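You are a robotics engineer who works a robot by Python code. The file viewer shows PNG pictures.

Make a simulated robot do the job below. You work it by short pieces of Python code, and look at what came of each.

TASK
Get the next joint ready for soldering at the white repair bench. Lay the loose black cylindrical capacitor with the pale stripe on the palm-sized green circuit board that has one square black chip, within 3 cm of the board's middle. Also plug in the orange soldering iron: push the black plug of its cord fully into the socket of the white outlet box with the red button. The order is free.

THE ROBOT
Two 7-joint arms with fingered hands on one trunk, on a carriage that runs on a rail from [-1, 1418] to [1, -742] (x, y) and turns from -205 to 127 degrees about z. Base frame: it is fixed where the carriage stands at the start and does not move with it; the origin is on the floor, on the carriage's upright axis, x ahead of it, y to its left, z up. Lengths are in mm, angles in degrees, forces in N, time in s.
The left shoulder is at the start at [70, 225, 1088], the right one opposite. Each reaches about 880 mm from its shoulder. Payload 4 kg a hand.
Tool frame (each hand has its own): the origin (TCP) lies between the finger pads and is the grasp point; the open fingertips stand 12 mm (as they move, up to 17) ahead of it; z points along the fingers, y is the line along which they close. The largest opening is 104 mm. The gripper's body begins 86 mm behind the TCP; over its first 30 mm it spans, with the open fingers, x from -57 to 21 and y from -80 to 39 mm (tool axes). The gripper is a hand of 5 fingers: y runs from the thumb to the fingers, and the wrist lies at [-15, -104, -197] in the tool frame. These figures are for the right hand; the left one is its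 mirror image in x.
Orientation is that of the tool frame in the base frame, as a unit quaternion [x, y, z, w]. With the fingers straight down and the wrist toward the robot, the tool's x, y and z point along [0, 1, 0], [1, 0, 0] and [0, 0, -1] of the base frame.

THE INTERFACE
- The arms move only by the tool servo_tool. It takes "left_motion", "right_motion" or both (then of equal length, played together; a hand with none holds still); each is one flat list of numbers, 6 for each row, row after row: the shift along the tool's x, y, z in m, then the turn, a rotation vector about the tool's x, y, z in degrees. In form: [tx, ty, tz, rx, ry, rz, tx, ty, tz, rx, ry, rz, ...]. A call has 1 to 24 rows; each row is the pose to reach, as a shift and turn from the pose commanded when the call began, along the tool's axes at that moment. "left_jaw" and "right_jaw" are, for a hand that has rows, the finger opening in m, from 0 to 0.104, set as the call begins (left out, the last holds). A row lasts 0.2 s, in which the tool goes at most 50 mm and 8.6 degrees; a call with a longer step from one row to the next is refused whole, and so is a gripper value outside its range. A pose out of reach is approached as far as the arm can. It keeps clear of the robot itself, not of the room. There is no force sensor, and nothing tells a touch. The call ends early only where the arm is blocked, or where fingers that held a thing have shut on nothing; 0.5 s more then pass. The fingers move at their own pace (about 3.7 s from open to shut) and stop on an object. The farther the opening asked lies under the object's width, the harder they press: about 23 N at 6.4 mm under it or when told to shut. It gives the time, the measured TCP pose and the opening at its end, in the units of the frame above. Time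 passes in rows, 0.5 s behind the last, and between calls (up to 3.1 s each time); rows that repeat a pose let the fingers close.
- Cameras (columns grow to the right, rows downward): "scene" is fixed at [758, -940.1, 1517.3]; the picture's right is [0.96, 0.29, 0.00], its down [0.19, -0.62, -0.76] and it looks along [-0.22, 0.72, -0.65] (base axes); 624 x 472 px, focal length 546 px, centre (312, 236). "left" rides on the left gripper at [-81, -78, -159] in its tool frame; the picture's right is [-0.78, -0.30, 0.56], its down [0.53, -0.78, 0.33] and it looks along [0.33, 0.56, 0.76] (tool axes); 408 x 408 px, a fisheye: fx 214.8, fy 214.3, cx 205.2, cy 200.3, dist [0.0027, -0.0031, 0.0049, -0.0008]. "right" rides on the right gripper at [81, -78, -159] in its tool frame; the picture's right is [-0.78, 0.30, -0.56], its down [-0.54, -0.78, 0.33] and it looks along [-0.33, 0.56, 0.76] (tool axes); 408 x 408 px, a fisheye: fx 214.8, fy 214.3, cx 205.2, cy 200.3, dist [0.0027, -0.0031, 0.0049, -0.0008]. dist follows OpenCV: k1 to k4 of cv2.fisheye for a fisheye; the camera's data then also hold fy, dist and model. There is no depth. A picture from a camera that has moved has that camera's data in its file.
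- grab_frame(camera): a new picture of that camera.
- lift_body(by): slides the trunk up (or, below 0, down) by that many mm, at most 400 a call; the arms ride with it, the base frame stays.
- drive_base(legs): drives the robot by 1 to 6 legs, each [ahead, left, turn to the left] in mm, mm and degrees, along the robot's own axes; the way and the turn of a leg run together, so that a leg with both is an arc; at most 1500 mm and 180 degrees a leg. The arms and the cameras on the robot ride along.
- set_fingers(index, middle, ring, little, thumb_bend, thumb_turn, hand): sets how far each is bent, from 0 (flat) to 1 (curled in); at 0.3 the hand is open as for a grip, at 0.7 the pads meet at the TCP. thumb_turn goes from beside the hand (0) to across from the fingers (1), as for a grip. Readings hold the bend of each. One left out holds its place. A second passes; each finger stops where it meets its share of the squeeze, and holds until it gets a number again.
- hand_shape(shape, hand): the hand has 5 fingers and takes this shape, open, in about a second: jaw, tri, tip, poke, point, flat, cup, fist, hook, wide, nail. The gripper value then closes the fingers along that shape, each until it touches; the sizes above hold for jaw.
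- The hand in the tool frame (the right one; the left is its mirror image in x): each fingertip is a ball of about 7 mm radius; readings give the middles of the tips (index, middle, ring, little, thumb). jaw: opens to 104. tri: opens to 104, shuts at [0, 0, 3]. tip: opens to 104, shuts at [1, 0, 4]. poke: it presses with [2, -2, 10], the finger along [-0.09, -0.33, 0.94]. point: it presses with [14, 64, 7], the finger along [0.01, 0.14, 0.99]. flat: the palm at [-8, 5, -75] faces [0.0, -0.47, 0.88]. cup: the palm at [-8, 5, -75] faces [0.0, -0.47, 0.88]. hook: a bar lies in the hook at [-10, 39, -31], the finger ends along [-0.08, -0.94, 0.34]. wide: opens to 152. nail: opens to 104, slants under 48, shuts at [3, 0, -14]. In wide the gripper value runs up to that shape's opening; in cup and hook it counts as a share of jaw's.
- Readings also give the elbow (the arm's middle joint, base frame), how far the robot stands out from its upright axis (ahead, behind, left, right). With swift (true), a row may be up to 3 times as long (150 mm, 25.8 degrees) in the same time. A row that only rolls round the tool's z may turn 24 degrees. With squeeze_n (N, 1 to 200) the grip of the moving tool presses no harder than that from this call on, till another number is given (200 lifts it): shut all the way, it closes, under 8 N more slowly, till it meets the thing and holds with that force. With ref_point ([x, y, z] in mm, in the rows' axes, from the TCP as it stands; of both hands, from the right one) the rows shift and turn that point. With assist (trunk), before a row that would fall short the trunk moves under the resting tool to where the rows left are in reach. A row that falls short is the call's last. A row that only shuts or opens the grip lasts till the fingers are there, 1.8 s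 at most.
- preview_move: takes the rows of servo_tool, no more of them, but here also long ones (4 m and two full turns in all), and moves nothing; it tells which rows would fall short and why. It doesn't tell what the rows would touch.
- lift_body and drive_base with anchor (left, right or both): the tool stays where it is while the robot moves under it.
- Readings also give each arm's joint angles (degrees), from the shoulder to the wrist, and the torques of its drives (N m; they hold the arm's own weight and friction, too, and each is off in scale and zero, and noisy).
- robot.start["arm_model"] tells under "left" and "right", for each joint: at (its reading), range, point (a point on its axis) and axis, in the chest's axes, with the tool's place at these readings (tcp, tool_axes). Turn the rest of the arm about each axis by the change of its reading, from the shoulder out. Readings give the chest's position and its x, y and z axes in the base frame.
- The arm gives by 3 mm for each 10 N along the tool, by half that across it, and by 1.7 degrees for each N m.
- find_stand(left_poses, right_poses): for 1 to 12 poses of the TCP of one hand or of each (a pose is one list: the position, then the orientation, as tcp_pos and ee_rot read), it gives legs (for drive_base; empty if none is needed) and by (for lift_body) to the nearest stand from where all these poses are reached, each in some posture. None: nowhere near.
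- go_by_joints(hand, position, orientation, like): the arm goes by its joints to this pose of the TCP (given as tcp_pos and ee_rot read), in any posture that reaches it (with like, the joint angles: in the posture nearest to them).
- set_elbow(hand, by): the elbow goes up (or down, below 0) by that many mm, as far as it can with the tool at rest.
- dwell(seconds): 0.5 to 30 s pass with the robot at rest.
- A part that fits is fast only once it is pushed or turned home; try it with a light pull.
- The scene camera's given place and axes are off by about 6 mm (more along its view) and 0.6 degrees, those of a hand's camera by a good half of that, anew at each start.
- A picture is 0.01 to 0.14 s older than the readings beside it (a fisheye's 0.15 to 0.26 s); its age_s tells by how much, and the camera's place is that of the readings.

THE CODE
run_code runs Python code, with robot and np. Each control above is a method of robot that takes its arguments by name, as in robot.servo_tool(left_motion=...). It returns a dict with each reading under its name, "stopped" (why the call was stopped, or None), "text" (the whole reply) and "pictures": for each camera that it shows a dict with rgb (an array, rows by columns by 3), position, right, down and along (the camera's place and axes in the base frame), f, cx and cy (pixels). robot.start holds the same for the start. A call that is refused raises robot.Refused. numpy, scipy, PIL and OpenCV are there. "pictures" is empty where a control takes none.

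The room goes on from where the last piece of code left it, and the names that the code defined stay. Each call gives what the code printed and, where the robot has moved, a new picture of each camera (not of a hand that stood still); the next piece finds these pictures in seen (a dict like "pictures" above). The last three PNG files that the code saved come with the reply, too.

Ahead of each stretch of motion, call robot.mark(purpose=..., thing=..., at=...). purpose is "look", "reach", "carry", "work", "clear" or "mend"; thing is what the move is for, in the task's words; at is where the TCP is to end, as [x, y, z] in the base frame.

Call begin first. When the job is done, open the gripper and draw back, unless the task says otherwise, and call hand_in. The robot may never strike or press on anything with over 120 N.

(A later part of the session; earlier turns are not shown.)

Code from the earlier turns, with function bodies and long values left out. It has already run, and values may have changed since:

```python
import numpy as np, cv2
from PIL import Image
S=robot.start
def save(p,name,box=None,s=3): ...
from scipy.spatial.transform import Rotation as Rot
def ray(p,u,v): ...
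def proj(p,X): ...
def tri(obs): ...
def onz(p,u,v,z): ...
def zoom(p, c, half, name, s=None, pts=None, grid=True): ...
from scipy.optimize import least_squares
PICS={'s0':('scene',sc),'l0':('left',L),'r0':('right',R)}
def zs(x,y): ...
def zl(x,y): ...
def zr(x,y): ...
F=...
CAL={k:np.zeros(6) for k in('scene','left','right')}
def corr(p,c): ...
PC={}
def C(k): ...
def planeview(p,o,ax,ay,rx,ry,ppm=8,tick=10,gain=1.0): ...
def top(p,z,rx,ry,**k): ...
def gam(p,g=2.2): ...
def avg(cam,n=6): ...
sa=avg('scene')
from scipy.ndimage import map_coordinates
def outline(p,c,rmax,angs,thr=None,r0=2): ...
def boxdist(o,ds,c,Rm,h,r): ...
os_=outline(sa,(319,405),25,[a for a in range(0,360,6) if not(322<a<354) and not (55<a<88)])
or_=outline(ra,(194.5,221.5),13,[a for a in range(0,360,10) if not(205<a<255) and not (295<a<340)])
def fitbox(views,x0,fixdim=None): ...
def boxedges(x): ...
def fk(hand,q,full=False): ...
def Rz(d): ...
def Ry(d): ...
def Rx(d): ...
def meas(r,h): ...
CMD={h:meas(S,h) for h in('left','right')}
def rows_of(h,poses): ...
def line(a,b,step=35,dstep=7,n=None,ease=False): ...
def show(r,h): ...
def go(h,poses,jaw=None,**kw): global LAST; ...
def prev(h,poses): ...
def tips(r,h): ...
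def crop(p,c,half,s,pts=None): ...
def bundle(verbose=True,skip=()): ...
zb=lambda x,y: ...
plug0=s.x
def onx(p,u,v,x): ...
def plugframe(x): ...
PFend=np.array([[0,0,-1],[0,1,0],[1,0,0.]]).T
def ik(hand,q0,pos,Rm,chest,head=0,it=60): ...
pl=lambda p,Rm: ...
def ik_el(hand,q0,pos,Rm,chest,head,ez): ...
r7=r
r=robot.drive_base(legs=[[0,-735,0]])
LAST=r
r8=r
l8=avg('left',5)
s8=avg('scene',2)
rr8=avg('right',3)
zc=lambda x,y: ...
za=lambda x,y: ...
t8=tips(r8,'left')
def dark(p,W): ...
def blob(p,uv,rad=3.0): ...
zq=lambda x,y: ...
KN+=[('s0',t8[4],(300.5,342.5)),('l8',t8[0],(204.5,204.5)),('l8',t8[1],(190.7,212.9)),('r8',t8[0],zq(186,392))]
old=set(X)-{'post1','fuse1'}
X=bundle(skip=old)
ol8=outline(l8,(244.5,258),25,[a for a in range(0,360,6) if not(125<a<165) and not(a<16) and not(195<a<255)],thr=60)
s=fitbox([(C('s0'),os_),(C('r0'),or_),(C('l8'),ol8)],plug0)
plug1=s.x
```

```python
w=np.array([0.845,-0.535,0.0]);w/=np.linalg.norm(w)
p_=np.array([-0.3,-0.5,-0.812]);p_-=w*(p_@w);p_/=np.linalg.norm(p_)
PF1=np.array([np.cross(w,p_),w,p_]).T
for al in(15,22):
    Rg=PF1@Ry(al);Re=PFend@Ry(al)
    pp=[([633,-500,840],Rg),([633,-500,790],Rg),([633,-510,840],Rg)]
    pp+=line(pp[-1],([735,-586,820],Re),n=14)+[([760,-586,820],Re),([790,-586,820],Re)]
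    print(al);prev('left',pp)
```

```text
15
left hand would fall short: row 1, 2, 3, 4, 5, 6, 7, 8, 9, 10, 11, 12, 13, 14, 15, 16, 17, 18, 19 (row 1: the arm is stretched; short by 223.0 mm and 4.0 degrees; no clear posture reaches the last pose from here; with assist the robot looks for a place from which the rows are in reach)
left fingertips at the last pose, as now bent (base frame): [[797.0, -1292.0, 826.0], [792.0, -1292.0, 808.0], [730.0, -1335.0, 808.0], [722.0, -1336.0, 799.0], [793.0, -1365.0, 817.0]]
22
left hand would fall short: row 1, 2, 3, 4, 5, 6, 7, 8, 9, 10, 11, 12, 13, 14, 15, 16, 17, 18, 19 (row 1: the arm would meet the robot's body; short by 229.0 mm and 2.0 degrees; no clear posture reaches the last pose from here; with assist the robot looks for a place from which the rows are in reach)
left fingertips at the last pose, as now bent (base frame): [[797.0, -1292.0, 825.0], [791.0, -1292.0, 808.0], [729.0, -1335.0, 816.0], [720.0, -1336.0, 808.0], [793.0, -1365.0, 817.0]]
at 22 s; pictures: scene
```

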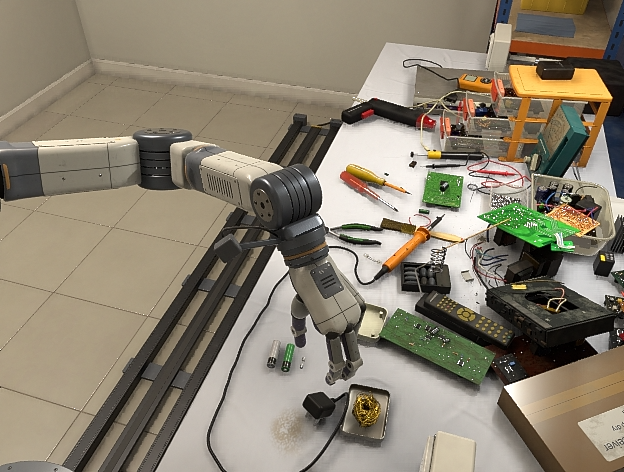

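```python
CMD['left']=(meas(r8,'left')[0],CMD['left'][1]);CMD['right']=meas(r8,'right')
_go=go
def go(h,poses,jaw=None,**kw):
    assert np.linalg.norm(meas(LAST,h)[0]-CMD[h][0])<20,'stale pose'
    return _go(h,poses,jaw,**kw)
prev('left',[CMD['left']]);print(tips(r8,'left'))
for al in(15,22):
    Rg=PF1@Ry(al);Re=PFend@Ry(al)
    pp=[([633,-500,840],Rg),([633,-500,790],Rg),([633,-510,840],Rg)]
    pp+=line(pp[-1],([735,-586,820],Re),n=14)+[([760,-586,820],Re),([790,-586,820],Re)]
    print(al);prev('left',pp)
print(robot.preview_move(left_motion=rows_of('left',pp)).keys())
```

```text
every row is in reach
left fingertips at the last pose, as now bent (base frame): [[656.0, -530.0, 897.0], [665.0, -515.0, 895.0], [641.0, -473.0, 953.0], [646.0, -463.0, 957.0], [599.0, -483.0, 897.0]]
[[ 654.97  -528.318  898.152]
 [ 665.129 -513.579  896.167]
 [ 640.474 -471.636  953.648]
 [ 646.056 -461.647  958.34 ]
 [ 598.802 -481.409  896.569]]
15
every row is in reach
left fingertips at the last pose, as now bent (base frame): [[797.0, -551.0, 827.0], [792.0, -551.0, 810.0], [730.0, -594.0, 810.0], [722.0, -595.0, 800.0], [793.0, -624.0, 818.0]]
22
every row is in reach
left fingertips at the last pose, as now bent (base frame): [[797.0, -551.0, 826.0], [791.0, -551.0, 810.0], [729.0, -594.0, 817.0], [720.0, -595.0, 809.0], [793.0, -624.0, 818.0]]
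dict_keys(['stopped', 'text', 'every row is in reach', 'left fingertips at the last pose, as now bent (base frame)', 'pictures'])
at 22 s; pictures: scene
```

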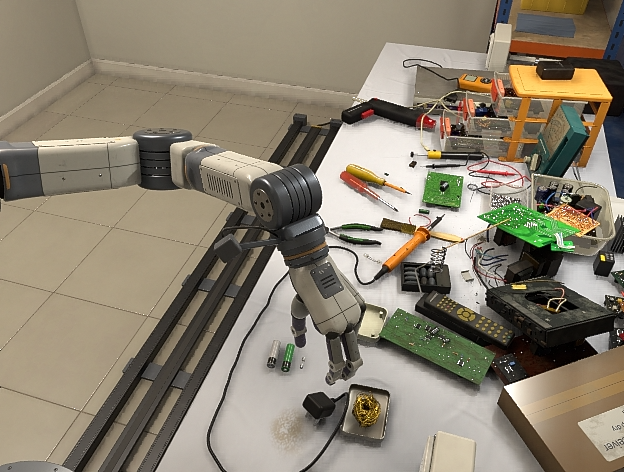

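```python
CMD['left']=(CMD['left'][0]+np.array([.3,-1.5,-.7]),CMD['left'][1])
al=18;Rg=PF1@Ry(al);Re=PFend@Ry(al)
G=plug1[:3]-2.5*PF1[:,2]-3.7*Rg[:,2];print(G)
robot.mark(purpose='reach',thing='black plug of the soldering iron',at=[float(v) for v in G])
r=go('left',line(CMD['left'],(G-32*Rg[:,2],Rg),n=5,ease=True),jaw=47);r9=r
l9=avg('left',4);s9=avg('scene',2);PICS['l9']=('left',l9)
zoom(l9,(180,115),50,'a.png',s=11,pts=proj(C('l9'),np.array([X[n] for n in X])))
zoom(gam(l9,1.8),(222,237),40,'b.png',pts=proj(C('l9'),boxedges(plug1)))
zoom(gam(s9,1.5),(325,395),40,'c.png',pts=proj(C('s0'),tips(r,'left')))
```

```text
[ 633.806 -498.477  790.066]
t 23.6 stopped None
tcp [ 639.4 -488.9  819.7] err [ 0.4  1.4 -0.9] rot err [ 0.19  0.15 -0.  ] w 47.3
_fingertips [[-8.7, 29.6, 4.4], [9.1, 30.7, 4.1], [24.5, -7.2, -55.5], [36.7, -7.6, -62.3], [-0.2, -32.2, 1.6]]
_bend [0.52, 0.52, 0.95, 0.96, 0.5, 1.0]
_joint angles [59.0, 47.0, -52.6, 75.4, 90.3, -64.4, -10.5]
_joint torques [16.94, 3.76, 6.53, 2.69, 0.68, 0.64, 0.07]
_elbow [288.2, -281.6, 972.3]
chest [0.4, -742.4, 1087.4] [3.3, -744.9, -0.0]
a.png origin 130 65 scale 11
b.png origin 182 197 scale 11
c.png origin 285 355 scale 11
at 24 s; pictures: scene, left, a.png, b.png, c.png
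```

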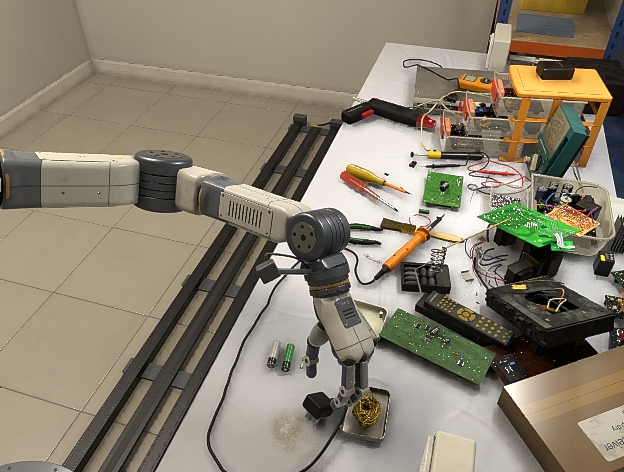

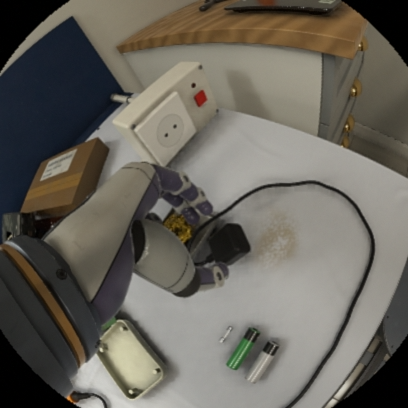

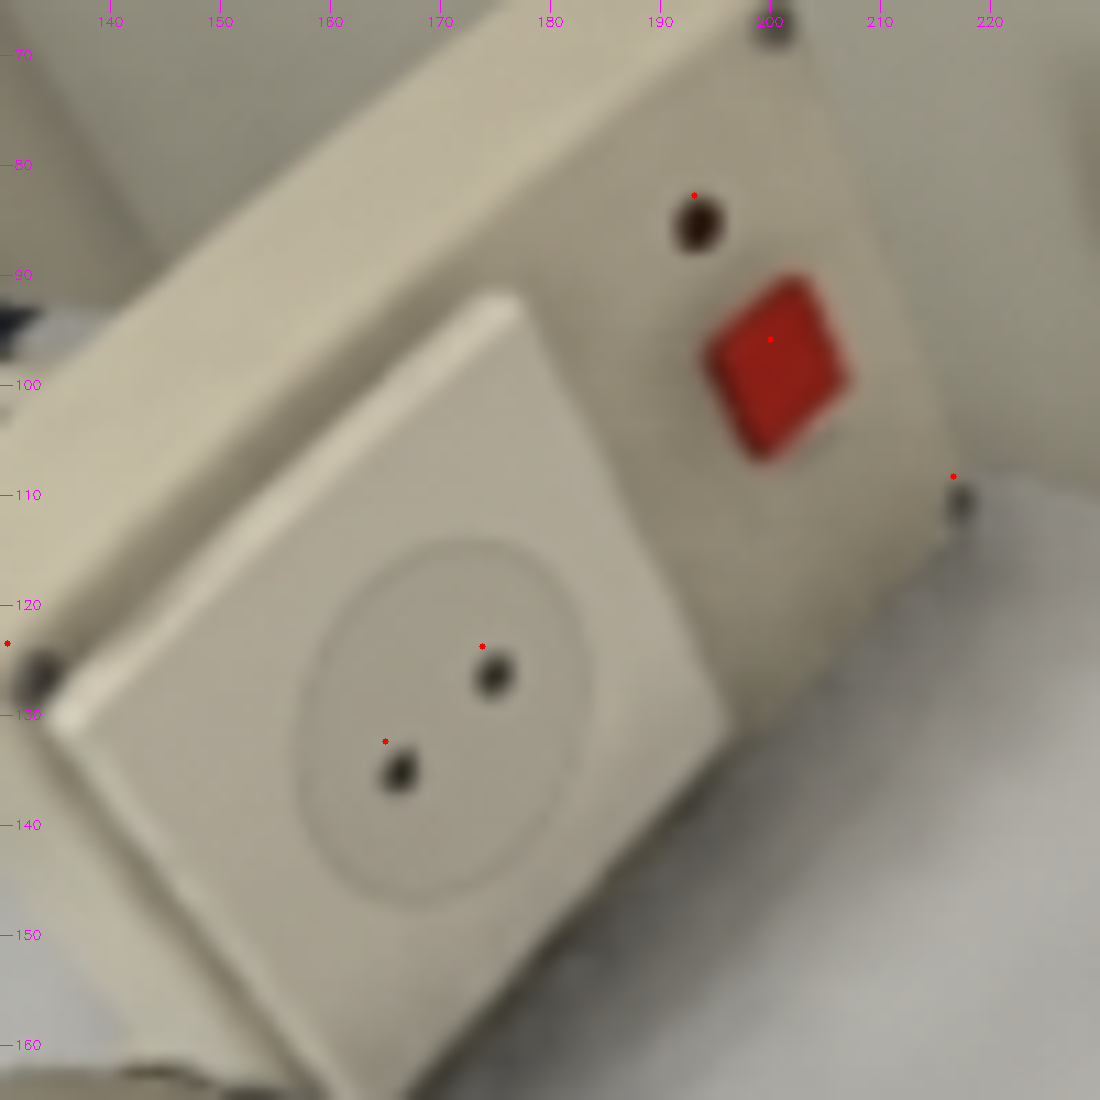

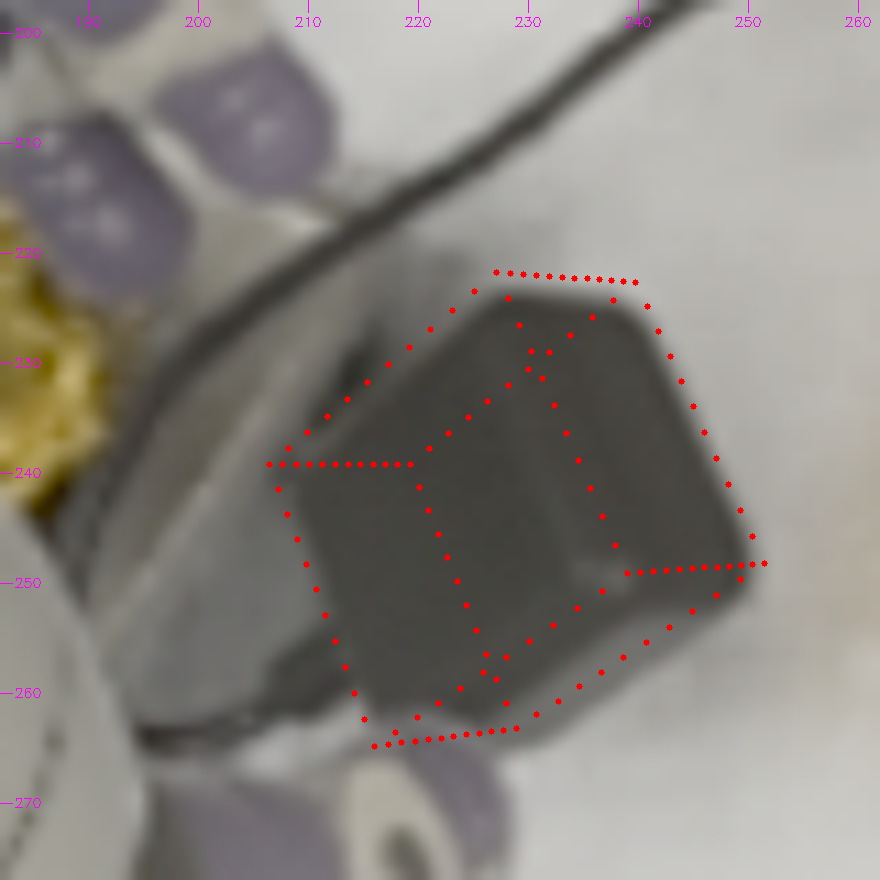

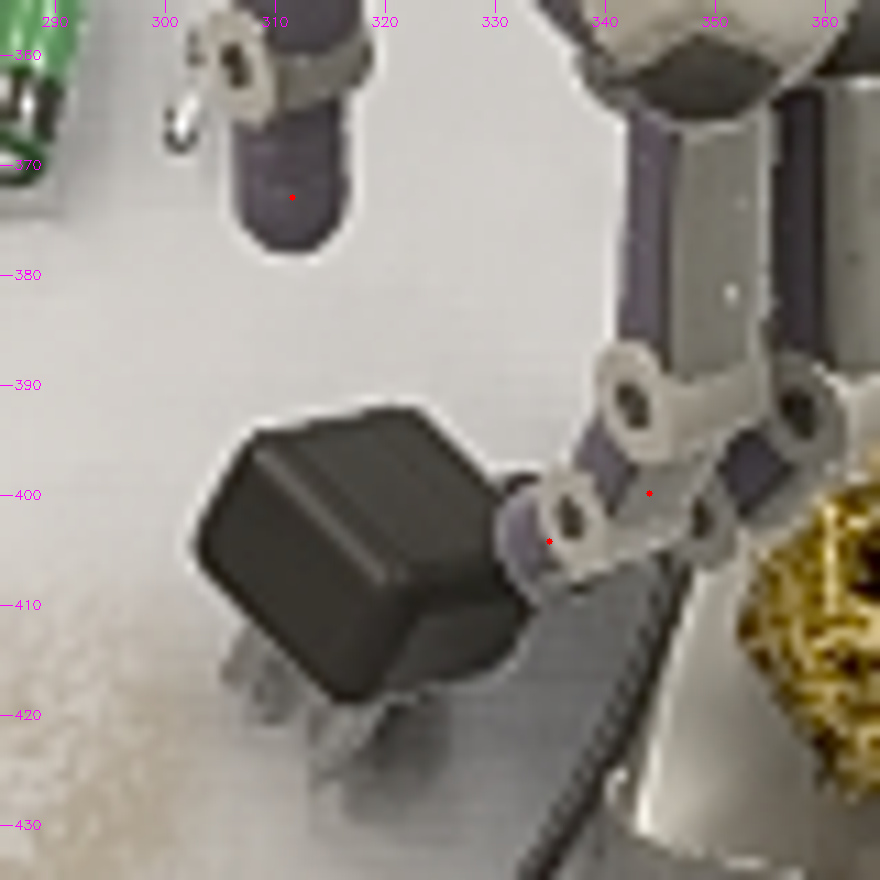

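```python
za=lambda x,y:(130+x/11,65+y/11)
for n,uv in dict(hL=blob(l9,za(399,771),3.5),hR=blob(l9,za(494,676),3.5),lamp=blob(l9,za(699,225),4),red=za(777,368),scr1=za(773,25),scr2=za(961,503),scr3=za(38,678)).items():F[n]['l9']=uv
for k,rr_ in(('l8',r8),('l9',r9),('l7',r7),('l0',S)):
    p,Rm=meas(rr_,'left');q=PICS[k][1]
    print(k,Rm.T@(q['position']-p),Rm.T@q['along'],Rm.T@q['right'])
    ch=np.array(rr_['chest position']);A=np.array(rr_['chest axes']).T
    pf,Rf=fk('left',rr_['left_joint angles']);print('   fk diff',(ch+A@pf-p).round(1),np.degrees(Rot.from_matrix(A@Rf@Rm.T).as_rotvec()).round(2))
zoom(l9,(180,320),110,'a.png',s=6,pts=proj(C('l9'),np.array([X[n] for n in X])))
zoom(l9,(240,110),140,'b.png',s=5)
zoom(l8,(240,110),140,'c.png',s=5)
```

```text
l8 [ -82.056  -78.298 -157.392] [0.333 0.557 0.761] [-0.776 -0.296  0.556]
   fk diff [ 0.8 -0.8 -1.4] [ 0.    0.   -0.06]
l9 [ -81.898  -78.714 -159.906] [0.332 0.555 0.763] [-0.776 -0.299  0.555]
   fk diff [-0.8 -0.4  0.9] [ 0.05  0.02 -0.11]
l7 [ -82.01   -77.964 -159.105] [0.334 0.557 0.76 ] [-0.776 -0.295  0.557]
   fk diff [ 1.4 -0.5 -1.2] [-0.   -0.02  0.03]
l0 [ -81.8  -77.7 -158.4] [0.334 0.557 0.761] [-0.776 -0.296  0.557]
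   fk diff [-0.2 -0.5 -0.6] [0.   0.   0.01]
a.png origin 70 210 scale 6
b.png origin 100 -30 scale 5
c.png origin 100 -30 scale 5
at 24 s; pictures: a.png, b.png, c.png
```

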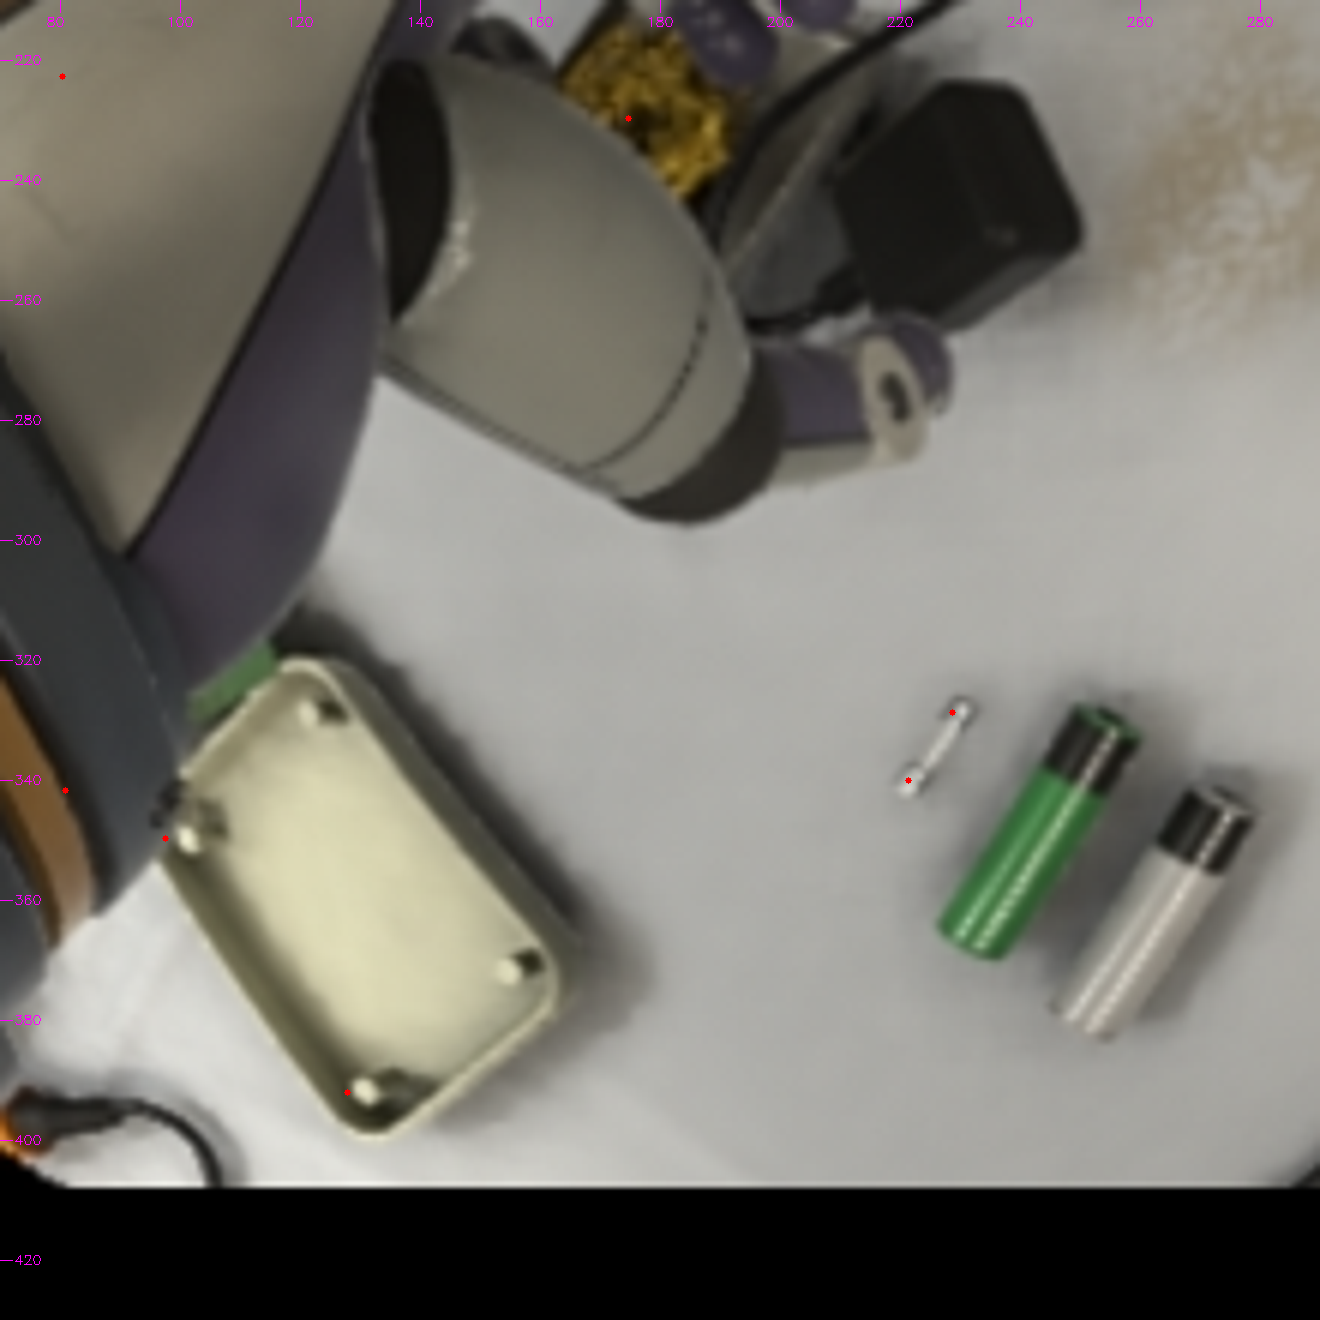

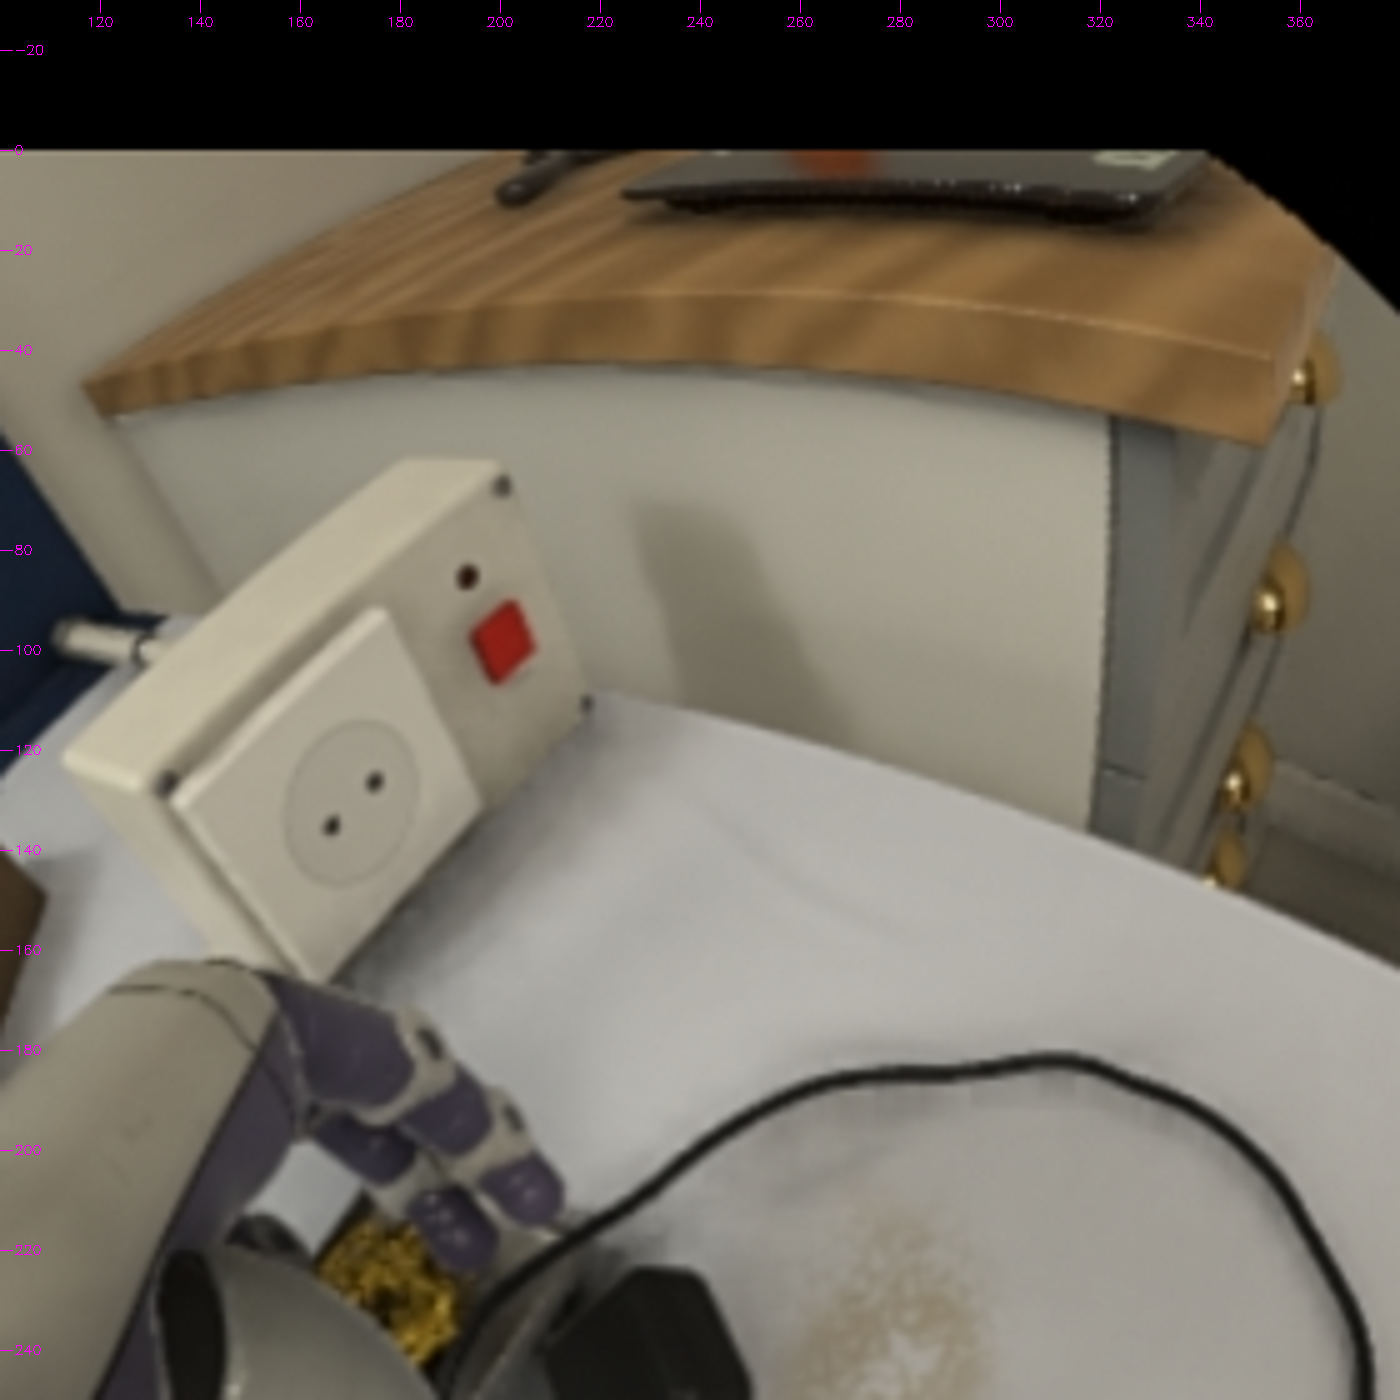

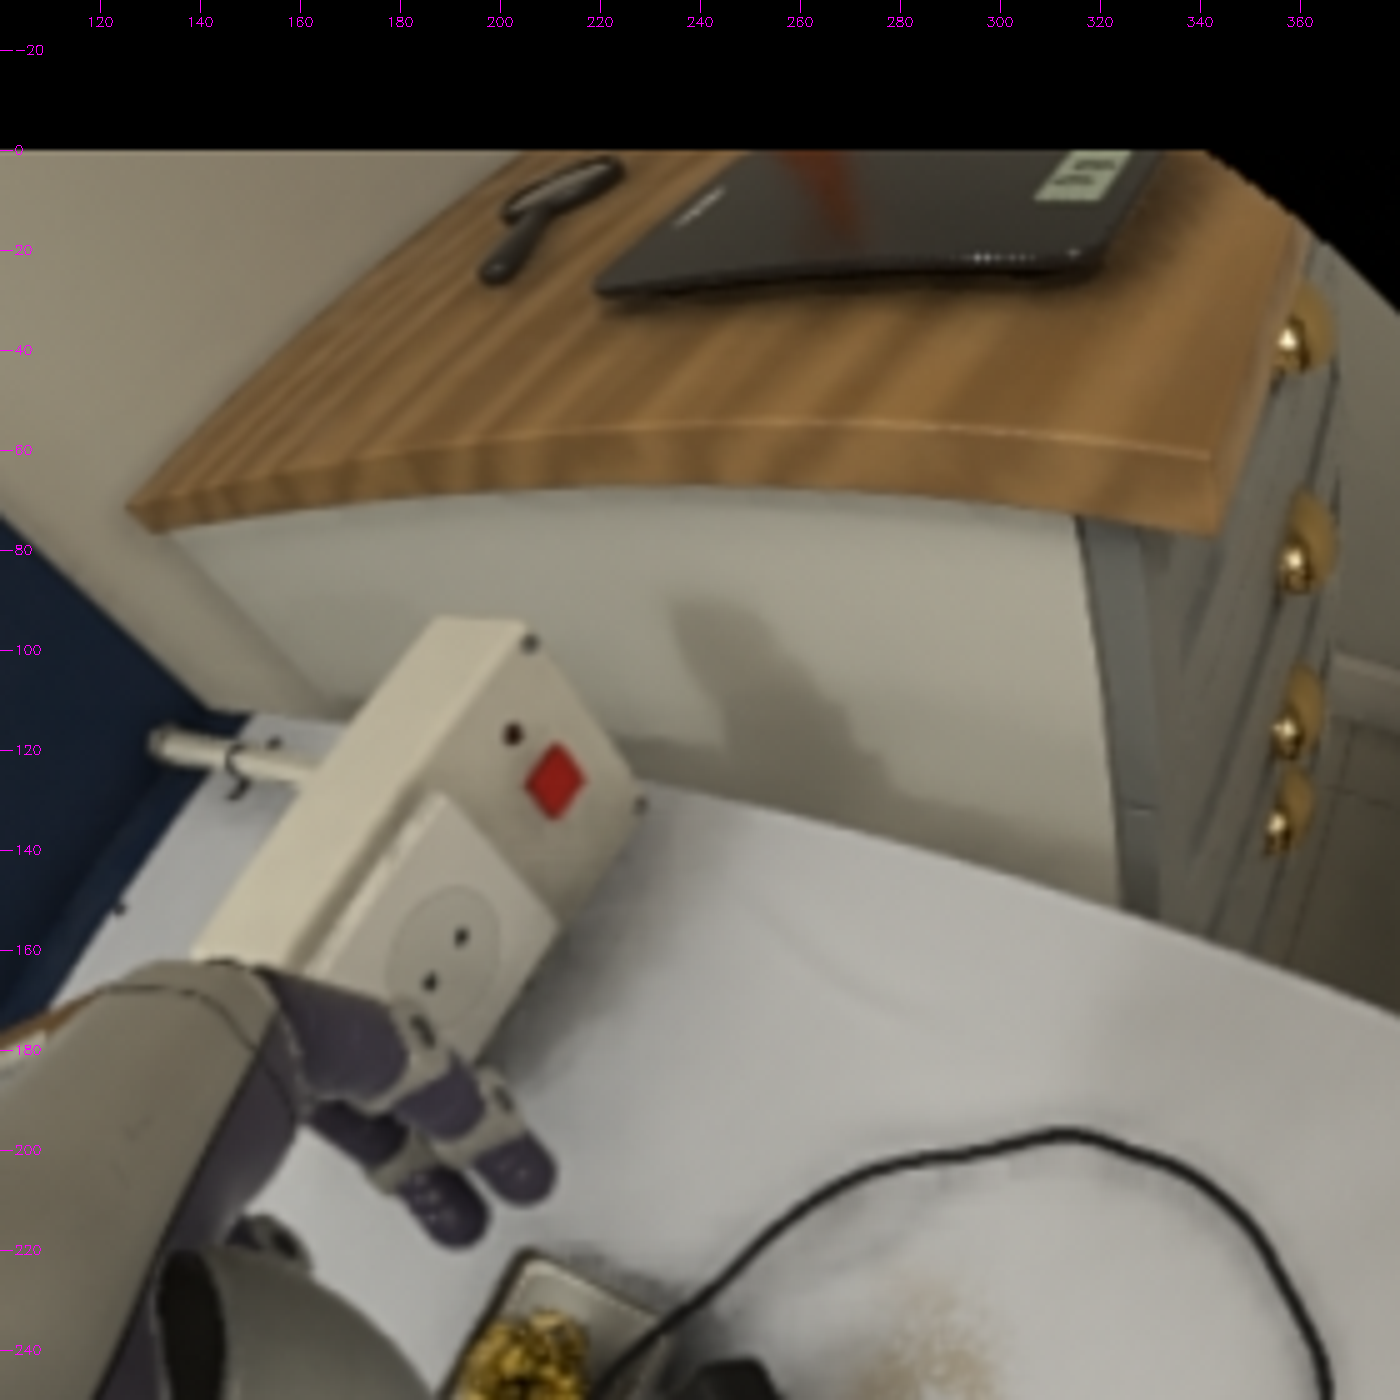

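```python
import inspect
zc=lambda x,y:(70+x/6,210+y/6)
for n,uv in dict(post1=zc(364,1090),post2=zc(188,838),fuse1=zc(911,782),fuse2=zc(960,712),wool=zc(638,127)).items():F[n]['l9']=uv
F['post3']=dict(l9=zc(509,971),s0=zs(223,660))
F['bx2']['l9']=(100+62/5,-30+762/5)
F['cab']=dict(l8=(100+1211/5,-30+457/5),l9=(100+1273/5,-30+358/5),r8=(605/11,30+960/11))
t9=tips(r9,'left');KN+=[('s0',t9[4],(311.4,372.9))]
KN=[k for k in KN if not(k[0] in('s0','r8') and any(np.allclose(k[1],t) for t in t8))]
LOOSE={'l8','r8'}
def bundle(verbose=True,skip=()):
    names=[n for n in F if len(F[n])>1]
    X0=np.array([tri([(corr(PICS[k][1],CAL[PICS[k][0]]),*uv) for k,uv in F[n].items()])[0] for n in names])
    cams=['scene','left','right'];pk=[k for k in PICS if PICS[k][0]!='scene' and any(k in F[n] for n in names)]
    sig={'scene':np.array([5,5,9,.5,.5,.5]),'left':np.array([3,3,5,.35,.35,.35]),'right':np.array([3,3,5,.35,.35,.35])}
    sp=np.array([.6,.6,.6,.1,.1,.1])
    n0=18+6*len(pk)
    def res(x,det=False):
        c={k:x[6*i:6*i+6] for i,k in enumerate(cams)}
        pc={k:x[18+6*i:24+6*i] for i,k in enumerate(pk)}
        X=x[n0:].reshape(-1,3)
        r=[];d=[]
        for k,(t,p) in PICS.items():
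            idx=[i for i,n in enumerate(names) if k in F[n]]
            if idx:
                q=corr(p,c[t]+pc.get(k,0))
                e=proj(q,X[idx])-np.array([F[names[i]][k] for i in idx])
                r.append(e.ravel()/0.35);d+=[(names[i],k,ee.round(1)) for i,ee in zip(idx,e)]
            kn=[a for a in KN if a[0]==k]
            if kn:
                e=proj(corr(p,c[t]),np.array([a[1] for a in kn]))-np.array([a[2] for a in kn])
                r.append(e.ravel()/0.9);d+=[('kn',k,ee.round(1)) for ee in e]
        if det:return d
        return np.concatenate(r+[c[k]/sig[k] for k in cams]+[pc[k]/sp/(5 if k in LOOSE else 1) for k in pk])
    s=least_squares(res,np.concatenate([CAL[k] for k in cams]+[np.zeros(6*len(pk)),X0.ravel()]),loss='soft_l1',f_scale=2)
    for i,k in enumerate(cams):CAL[k]=s.x[6*i:6*i+6]
    for i,k in enumerate(pk):PC[k]=s.x[18+6*i:24+6*i]
    X=dict(zip(names,s.x[n0:].reshape(-1,3)))
    if verbose:
        print({k:v.round(2) for k,v in CAL.items()});print({k:v.round(2) for k,v in PC.items()})
        d=res(s.x,True);print('rms',np.sqrt(np.mean([e[2]**2 for e in d])),[e for e in d if abs(e[2]).max()>0.9])
        for n in names:
            if n not in skip:print(n,X[n].round(1))
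    return X
X=bundle(skip=old)
ol9=outline(l9,(229,244),32,[a for a in range(0,360,5) if (a>262 or a<12 or 160<a<185)],thr=55)
s=fitbox([(C('s0'),os_),(C('r0'),or_),(C('l8'),ol8),(C('l9'),ol9)],plug1);plug2=s.x
print(round(s.cost,2),s.x[:3].round(1),(2*s.x[6:9]).round(1),s.x[9].round(1),'\n',plugframe(plug2).T)
zoom(gam(l9,1.8),(225,242),30,'b.png',pts=np.vstack([proj(C('l9'),boxedges(plug2))]))
```

```text
{'scene': array([ 1.69,  7.1 ,  8.25,  0.26, -0.2 ,  0.21]), 'left': array([ 0.82,  0.4 , -2.16, -0.1 , -0.15,  0.41]), 'right': array([ 1.57, -4.48, -3.98, -0.19, -0.1 ,  0.1 ])}
{'l0': array([ 0.96,  0.14,  1.06, -0.14,  0.07, -0.05]), 'r0': array([ 0.05,  0.18, -0.02, -0.05, -0.03,  0.02]), 'l1': array([-0.74,  0.13, -1.03, -0.  , -0.07, -0.04]), 'l2': array([-0.79, -0.31, -0.85,  0.04, -0.02,  0.02]), 'l4': array([0.21, 0.92, 2.53, 0.02, 0.02, 0.03]), 'l8': array([-1.77, -0.7 ,  2.78, -0.1 ,  0.6 , -0.1 ]), 'r8': array([-1.41, -0.01,  0.04, -0.07,  0.18, -0.27]), 'l9': array([-0.07, -0.89, -1.18,  0.08, -0.1 ,  0.09])}
rms 0.25560386016907755 [('kn', 'l0', array([0.9, 1.4]))]
post1 [ 612.7 -279.3  772.4]
fuse1 [ 578.3 -411.   760.1]
hL [ 790.1 -576.4  815.4]
hR [ 790.5 -595.7  815.1]
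lamp [ 799.4 -664.   841.3]
red [ 795.6 -664.   815.7]
scr1 [ 799.4 -690.8  860.2]
scr2 [ 797.6 -691.   767.4]
scr3 [ 798.5 -546.1  860.5]
bx2 [ 848.6 -540.4  863.6]
wool [ 698.9 -479.3  777.5]
post3 [ 608.7 -329.5  772.7]
cab [ 590.4 -769.6  898.1]
25.56 [ 631.9 -500.2  783. ] [31.6 36.3 19.6] -4.7 
 [[ 0.44   0.695 -0.568]
 [ 0.854 -0.519  0.026]
 [-0.277 -0.497 -0.823]]
b.png origin 195 212 scale 15
at 24 s; pictures: b.png
```

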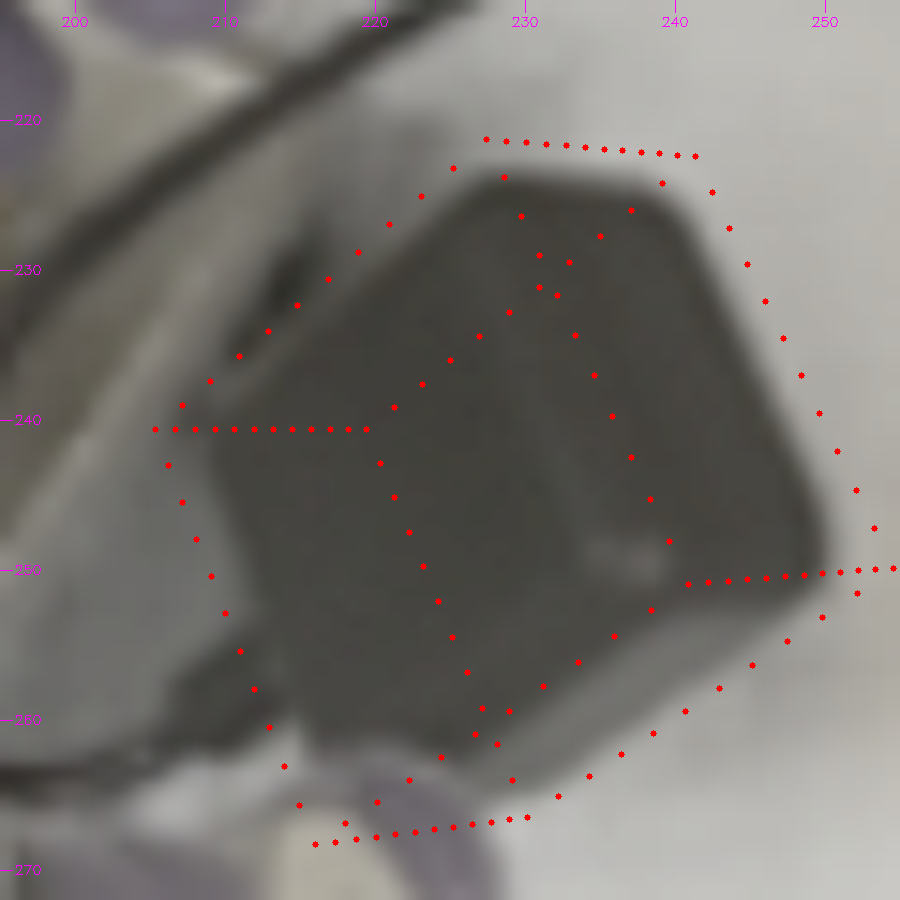

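```python
from scipy.spatial import ConvexHull
def shape_pts(dm):
    # plug frame: x cord, y width, z pins; dm = Lx, Ly, Lz, r1, r2
    hx,hy,hz=np.array(dm[:3])/2;r1,r2=dm[3],dm[4];out=[]
    for sx,sy in((1,1),(-1,1),(-1,-1),(1,-1)):
        for a in np.linspace(0,np.pi/2,5):
            for sz in(1,-1):
                for b in np.linspace(0,np.pi/2,4):
                    rr=r1-r2+r2*np.cos(b)
                    out.append([sx*(hx-r1+rr*np.cos(a)),sy*(hy-r1+rr*np.sin(a)),sz*(hz-r2+r2*np.sin(b))])
    return np.array(out)
def hull(p,c,M,dm):
    uv=proj(p,c+shape_pts(dm)@M.T);return uv,ConvexHull(uv)
def sdist(H,pts):return (pts@H.equations[:,:2].T+H.equations[:,2]).max(1)
def edgepts(p,c,M,dm,ok,rng_=2.5,ming=0.012):
    uv,H=hull(p,c,M,dm);V=uv[H.vertices];ce=proj(p,c);g=((p['rgb']/255.)**1.6).mean(2)
    V=np.vstack([V,V[:1]]);sl=np.r_[0,np.cumsum(np.linalg.norm(np.diff(V,axis=0),axis=1))];out=[]
    for s_ in np.arange(0,sl[-1],1.5):
        q=np.array([np.interp(s_,sl,V[:,0]),np.interp(s_,sl,V[:,1])]);a=np.degrees(np.arctan2(*(q-ce)[::-1]))%360
        if not ok(a):continue
        n=H.equations[np.argmax(H.equations[:,:2]@q+H.equations[:,2]),:2];t=np.arange(-rng_,rng_+.01,.1)
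        v=map_coordinates(g,[q[1]+t*n[1]-.5,q[0]+t*n[0]-.5],order=3);d=np.gradient(v,.1);i=np.argmax(d)
        if 0<i<len(t)-1 and d[i]>ming:
            wv=np.clip(d-0.6*d[i],0,None)*(abs(t-t[i])<1.3);out.append(q+n*(wv@t)/wv.sum())
    return np.array(out)
def fitplug(views,c,M,dm,freedim=True,extra=None):
    dm=np.array(dm,float)
    def res(x):
        Mx=Rot.from_rotvec(np.radians(x[3:6])).as_matrix()@M;d=dm+x[6:11]
        r=[sdist(hull(p,c+x[:3],Mx,d)[1],pts)/0.25 for p,pts in views]+[x[6:11]/(np.array([3,3,3,1.5,1.]) if freedim else 0.01),x[:3]/10,x[3:6]/10]
        if extra:r.append(extra(c+x[:3],Mx))
        return np.concatenate(r)
    s=least_squares(lambda x:res(x-1),np.ones(11),loss='soft_l1',diff_step=1e-3);x=s.x-1
    sd=np.sqrt(np.diag(np.linalg.inv(s.jac.T@s.jac)))
    print('rms px',round(np.sqrt(np.mean(s.fun**2))*.25,2),'sd',sd.round(2))
    return c+x[:3],Rot.from_rotvec(np.radians(x[3:6])).as_matrix()@M,dm+x[6:11]
def overlay(p,c,M,dm,pts,half=30,s=14,more=None,g=1.8):
    ce=proj(p,c);x0,y0=int(round(ce[0]-half)),int(round(ce[1]-half))
    a=np.array(Image.fromarray(gam(p,g)['rgb']).crop((x0,y0,x0+2*half,y0+2*half)).resize((2*half*s,)*2,Image.BICUBIC))
    uv,H=hull(p,c,M,dm);cv2.polylines(a,[((uv[H.vertices]-[x0,y0])*s).astype(np.int32)],True,(0,255,0),1)
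    for q in pts:cv2.circle(a,tuple(int(v) for v in (q-[x0,y0])*s),2,(255,0,0),-1)
    for sy in(-9.5,9.5):
        q=proj(p,c+np.array([[0,sy,dm[2]/2],[0,sy,dm[2]/2+19]])@M.T);cv2.polylines(a,[((q-[x0,y0])*s).astype(np.int32)],False,(0,200,255),1)
    if more is not None:
        for q in proj(p,np.array(more)):cv2.circle(a,tuple(int(v) for v in (q-[x0,y0])*s),3,(255,255,0),-1)
    return a
c_,M_,dm=np.array([632,-500.3,783.]),PF1.copy(),[38,34,22,5,2.5]
Vs=[(corr(sa,CAL['scene']),lambda a:not(322<a<354 or 55<a<88)),(C('l8'),lambda a:not(130<a<160 or a<14 or 205<a<250)),(C('l9'),lambda a:not(85<a<152 or 192<a<225))]
for it in range(2):
    vw=[(p,edgepts(p,c_,M_,dm,ok)) for p,ok in Vs]
    c_,M_,dm=fitplug(vw,c_,M_,dm);print(c_,dm,'\n',M_.T)
Image.fromarray(np.hstack([overlay(p,c_,M_,dm,e,s=11) for p,e in vw])).save('a.png')
for P_,R_ in line(([633,-510,840],Rg),([735,-586,820],Re),n=8):print((P_+R_@[15,-104,-197]).round(),(R_@Ry(-al))[:,0].round(2))
```

```text
rms px 0.29 sd [0.07 0.07 0.14 0.66 0.54 0.32 0.4  0.29 0.83 0.46 0.74]
[ 631.781 -500.151  782.89 ] [39.863 35.157 24.543  5.199  6.521] 
 [[ 0.415  0.679 -0.606]
 [ 0.851 -0.525 -0.005]
 [-0.321 -0.513 -0.796]]
rms px 0.27 sd [0.07 0.07 0.14 0.63 0.55 0.32 0.41 0.28 0.69 0.46 0.6 ]
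[ 631.782 -500.171  782.866] [39.792 35.251 24.744  5.154  6.709] 
 [[ 0.417  0.68  -0.603]
 [ 0.852 -0.524 -0.002]
 [-0.318 -0.513 -0.798]]
[ 556. -396. 1001.] [ 0.31  0.7  -0.64]
[ 529. -414.  976.] [ 0.19  0.68 -0.71]
[ 507. -443.  950.] [ 0.08  0.61 -0.79]
[ 493. -483.  925.] [-0.    0.52 -0.85]
[ 488. -530.  903.] [-0.05  0.4  -0.91]
[ 495. -583.  885.] [-0.07  0.27 -0.96]
[ 513. -638.  873.] [-0.05  0.13 -0.99]
[ 543. -690.  867.] [ 0.  0. -1.]
at 24 s; pictures: a.png
```

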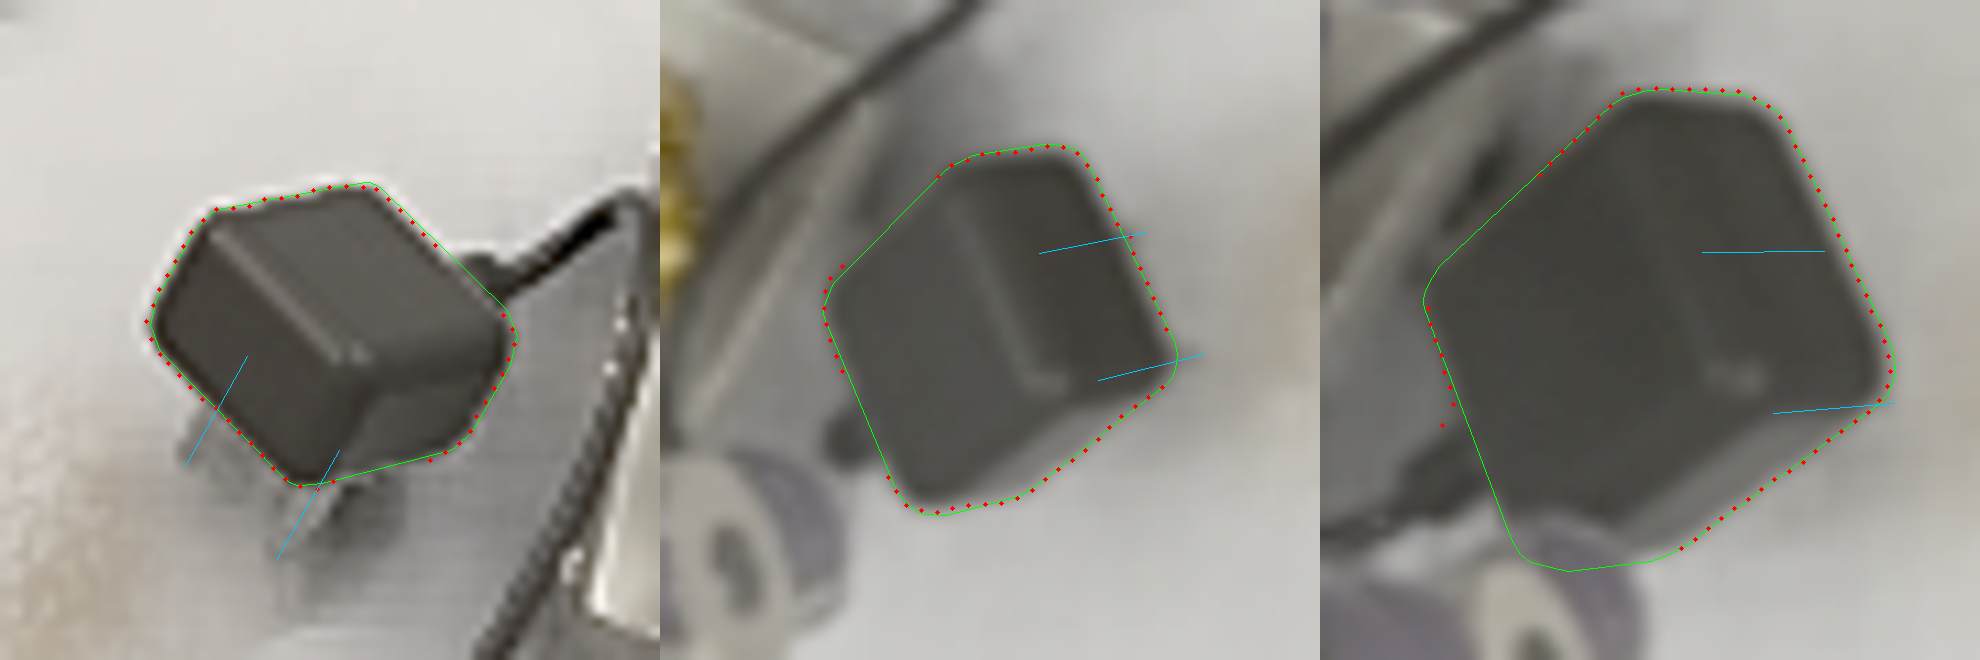

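```python
PF2=M_.copy();cP=c_.copy();DM=dm.copy()
al=18;Rg=PF2@Ry(al)
G=cP-1.5*PF2[:,2]-Rg@[0.1,-0.8,4.2]-np.array([-.4,.8,1.0]);print(G)
robot.mark(purpose='reach',thing='black plug of the soldering iron',at=[float(v) for v in G])
r=go('left',[(G-d*Rg[:,2],Rg) for d in(22,12,4,0)]);r10=r
l10=avg('left',4);s10=avg('scene',2);PICS['l10']=('left',l10)
def fkpose(r,h='left'):
    ch=np.array(r['chest position']);A=np.array(r['chest axes']).T
    pf,Rf=fk(h,r[h+'_joint angles']);return ch+A@pf,A@Rf
print((tips(r,'left')-cP)@PF2, fkpose(r)[0])
Image.fromarray(np.hstack([overlay(p,cP,PF2,DM,[],half=40,s=11,more=tips(r,'left')[[0,1,4]]) for p in(corr(s10,CAL['scene']),C('l10'))])).save('a.png')
```

```text
[ 634.018 -499.538  787.063]
t 24.9 stopped None
tcp [ 633.8 -499.3  788.2] err [-0.2  0.2  1.1] rot err [ 0.17 -0.05  0.22] w 47.3
_fingertips [[-8.7, 29.6, 4.4], [9.1, 30.7, 4.1], [24.5, -7.2, -55.5], [36.7, -7.6, -62.3], [-0.2, -32.2, 1.6]]
_bend [0.52, 0.52, 0.95, 0.96, 0.5, 1.0]
_joint angles [55.2, 46.3, -52.7, 75.6, 89.7, -60.7, -10.2]
_joint torques [16.16, 4.68, 6.4, 2.7, 0.6, 0.52, 0.11]
_elbow [279.1, -284.7, 952.3]
chest [0.2, -742.5, 1087.4] [3.3, -744.9, -0.0]
[[ -8.571  30.885   1.503]
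 [  8.251  31.916  -4.336]
 [  4.158  -6.071 -65.704]
 [ 13.627  -6.521 -75.969]
 [ -1.588 -30.949  -3.707]] [ 632.943 -499.522  787.349]
at 25 s; pictures: scene, left, a.png
```

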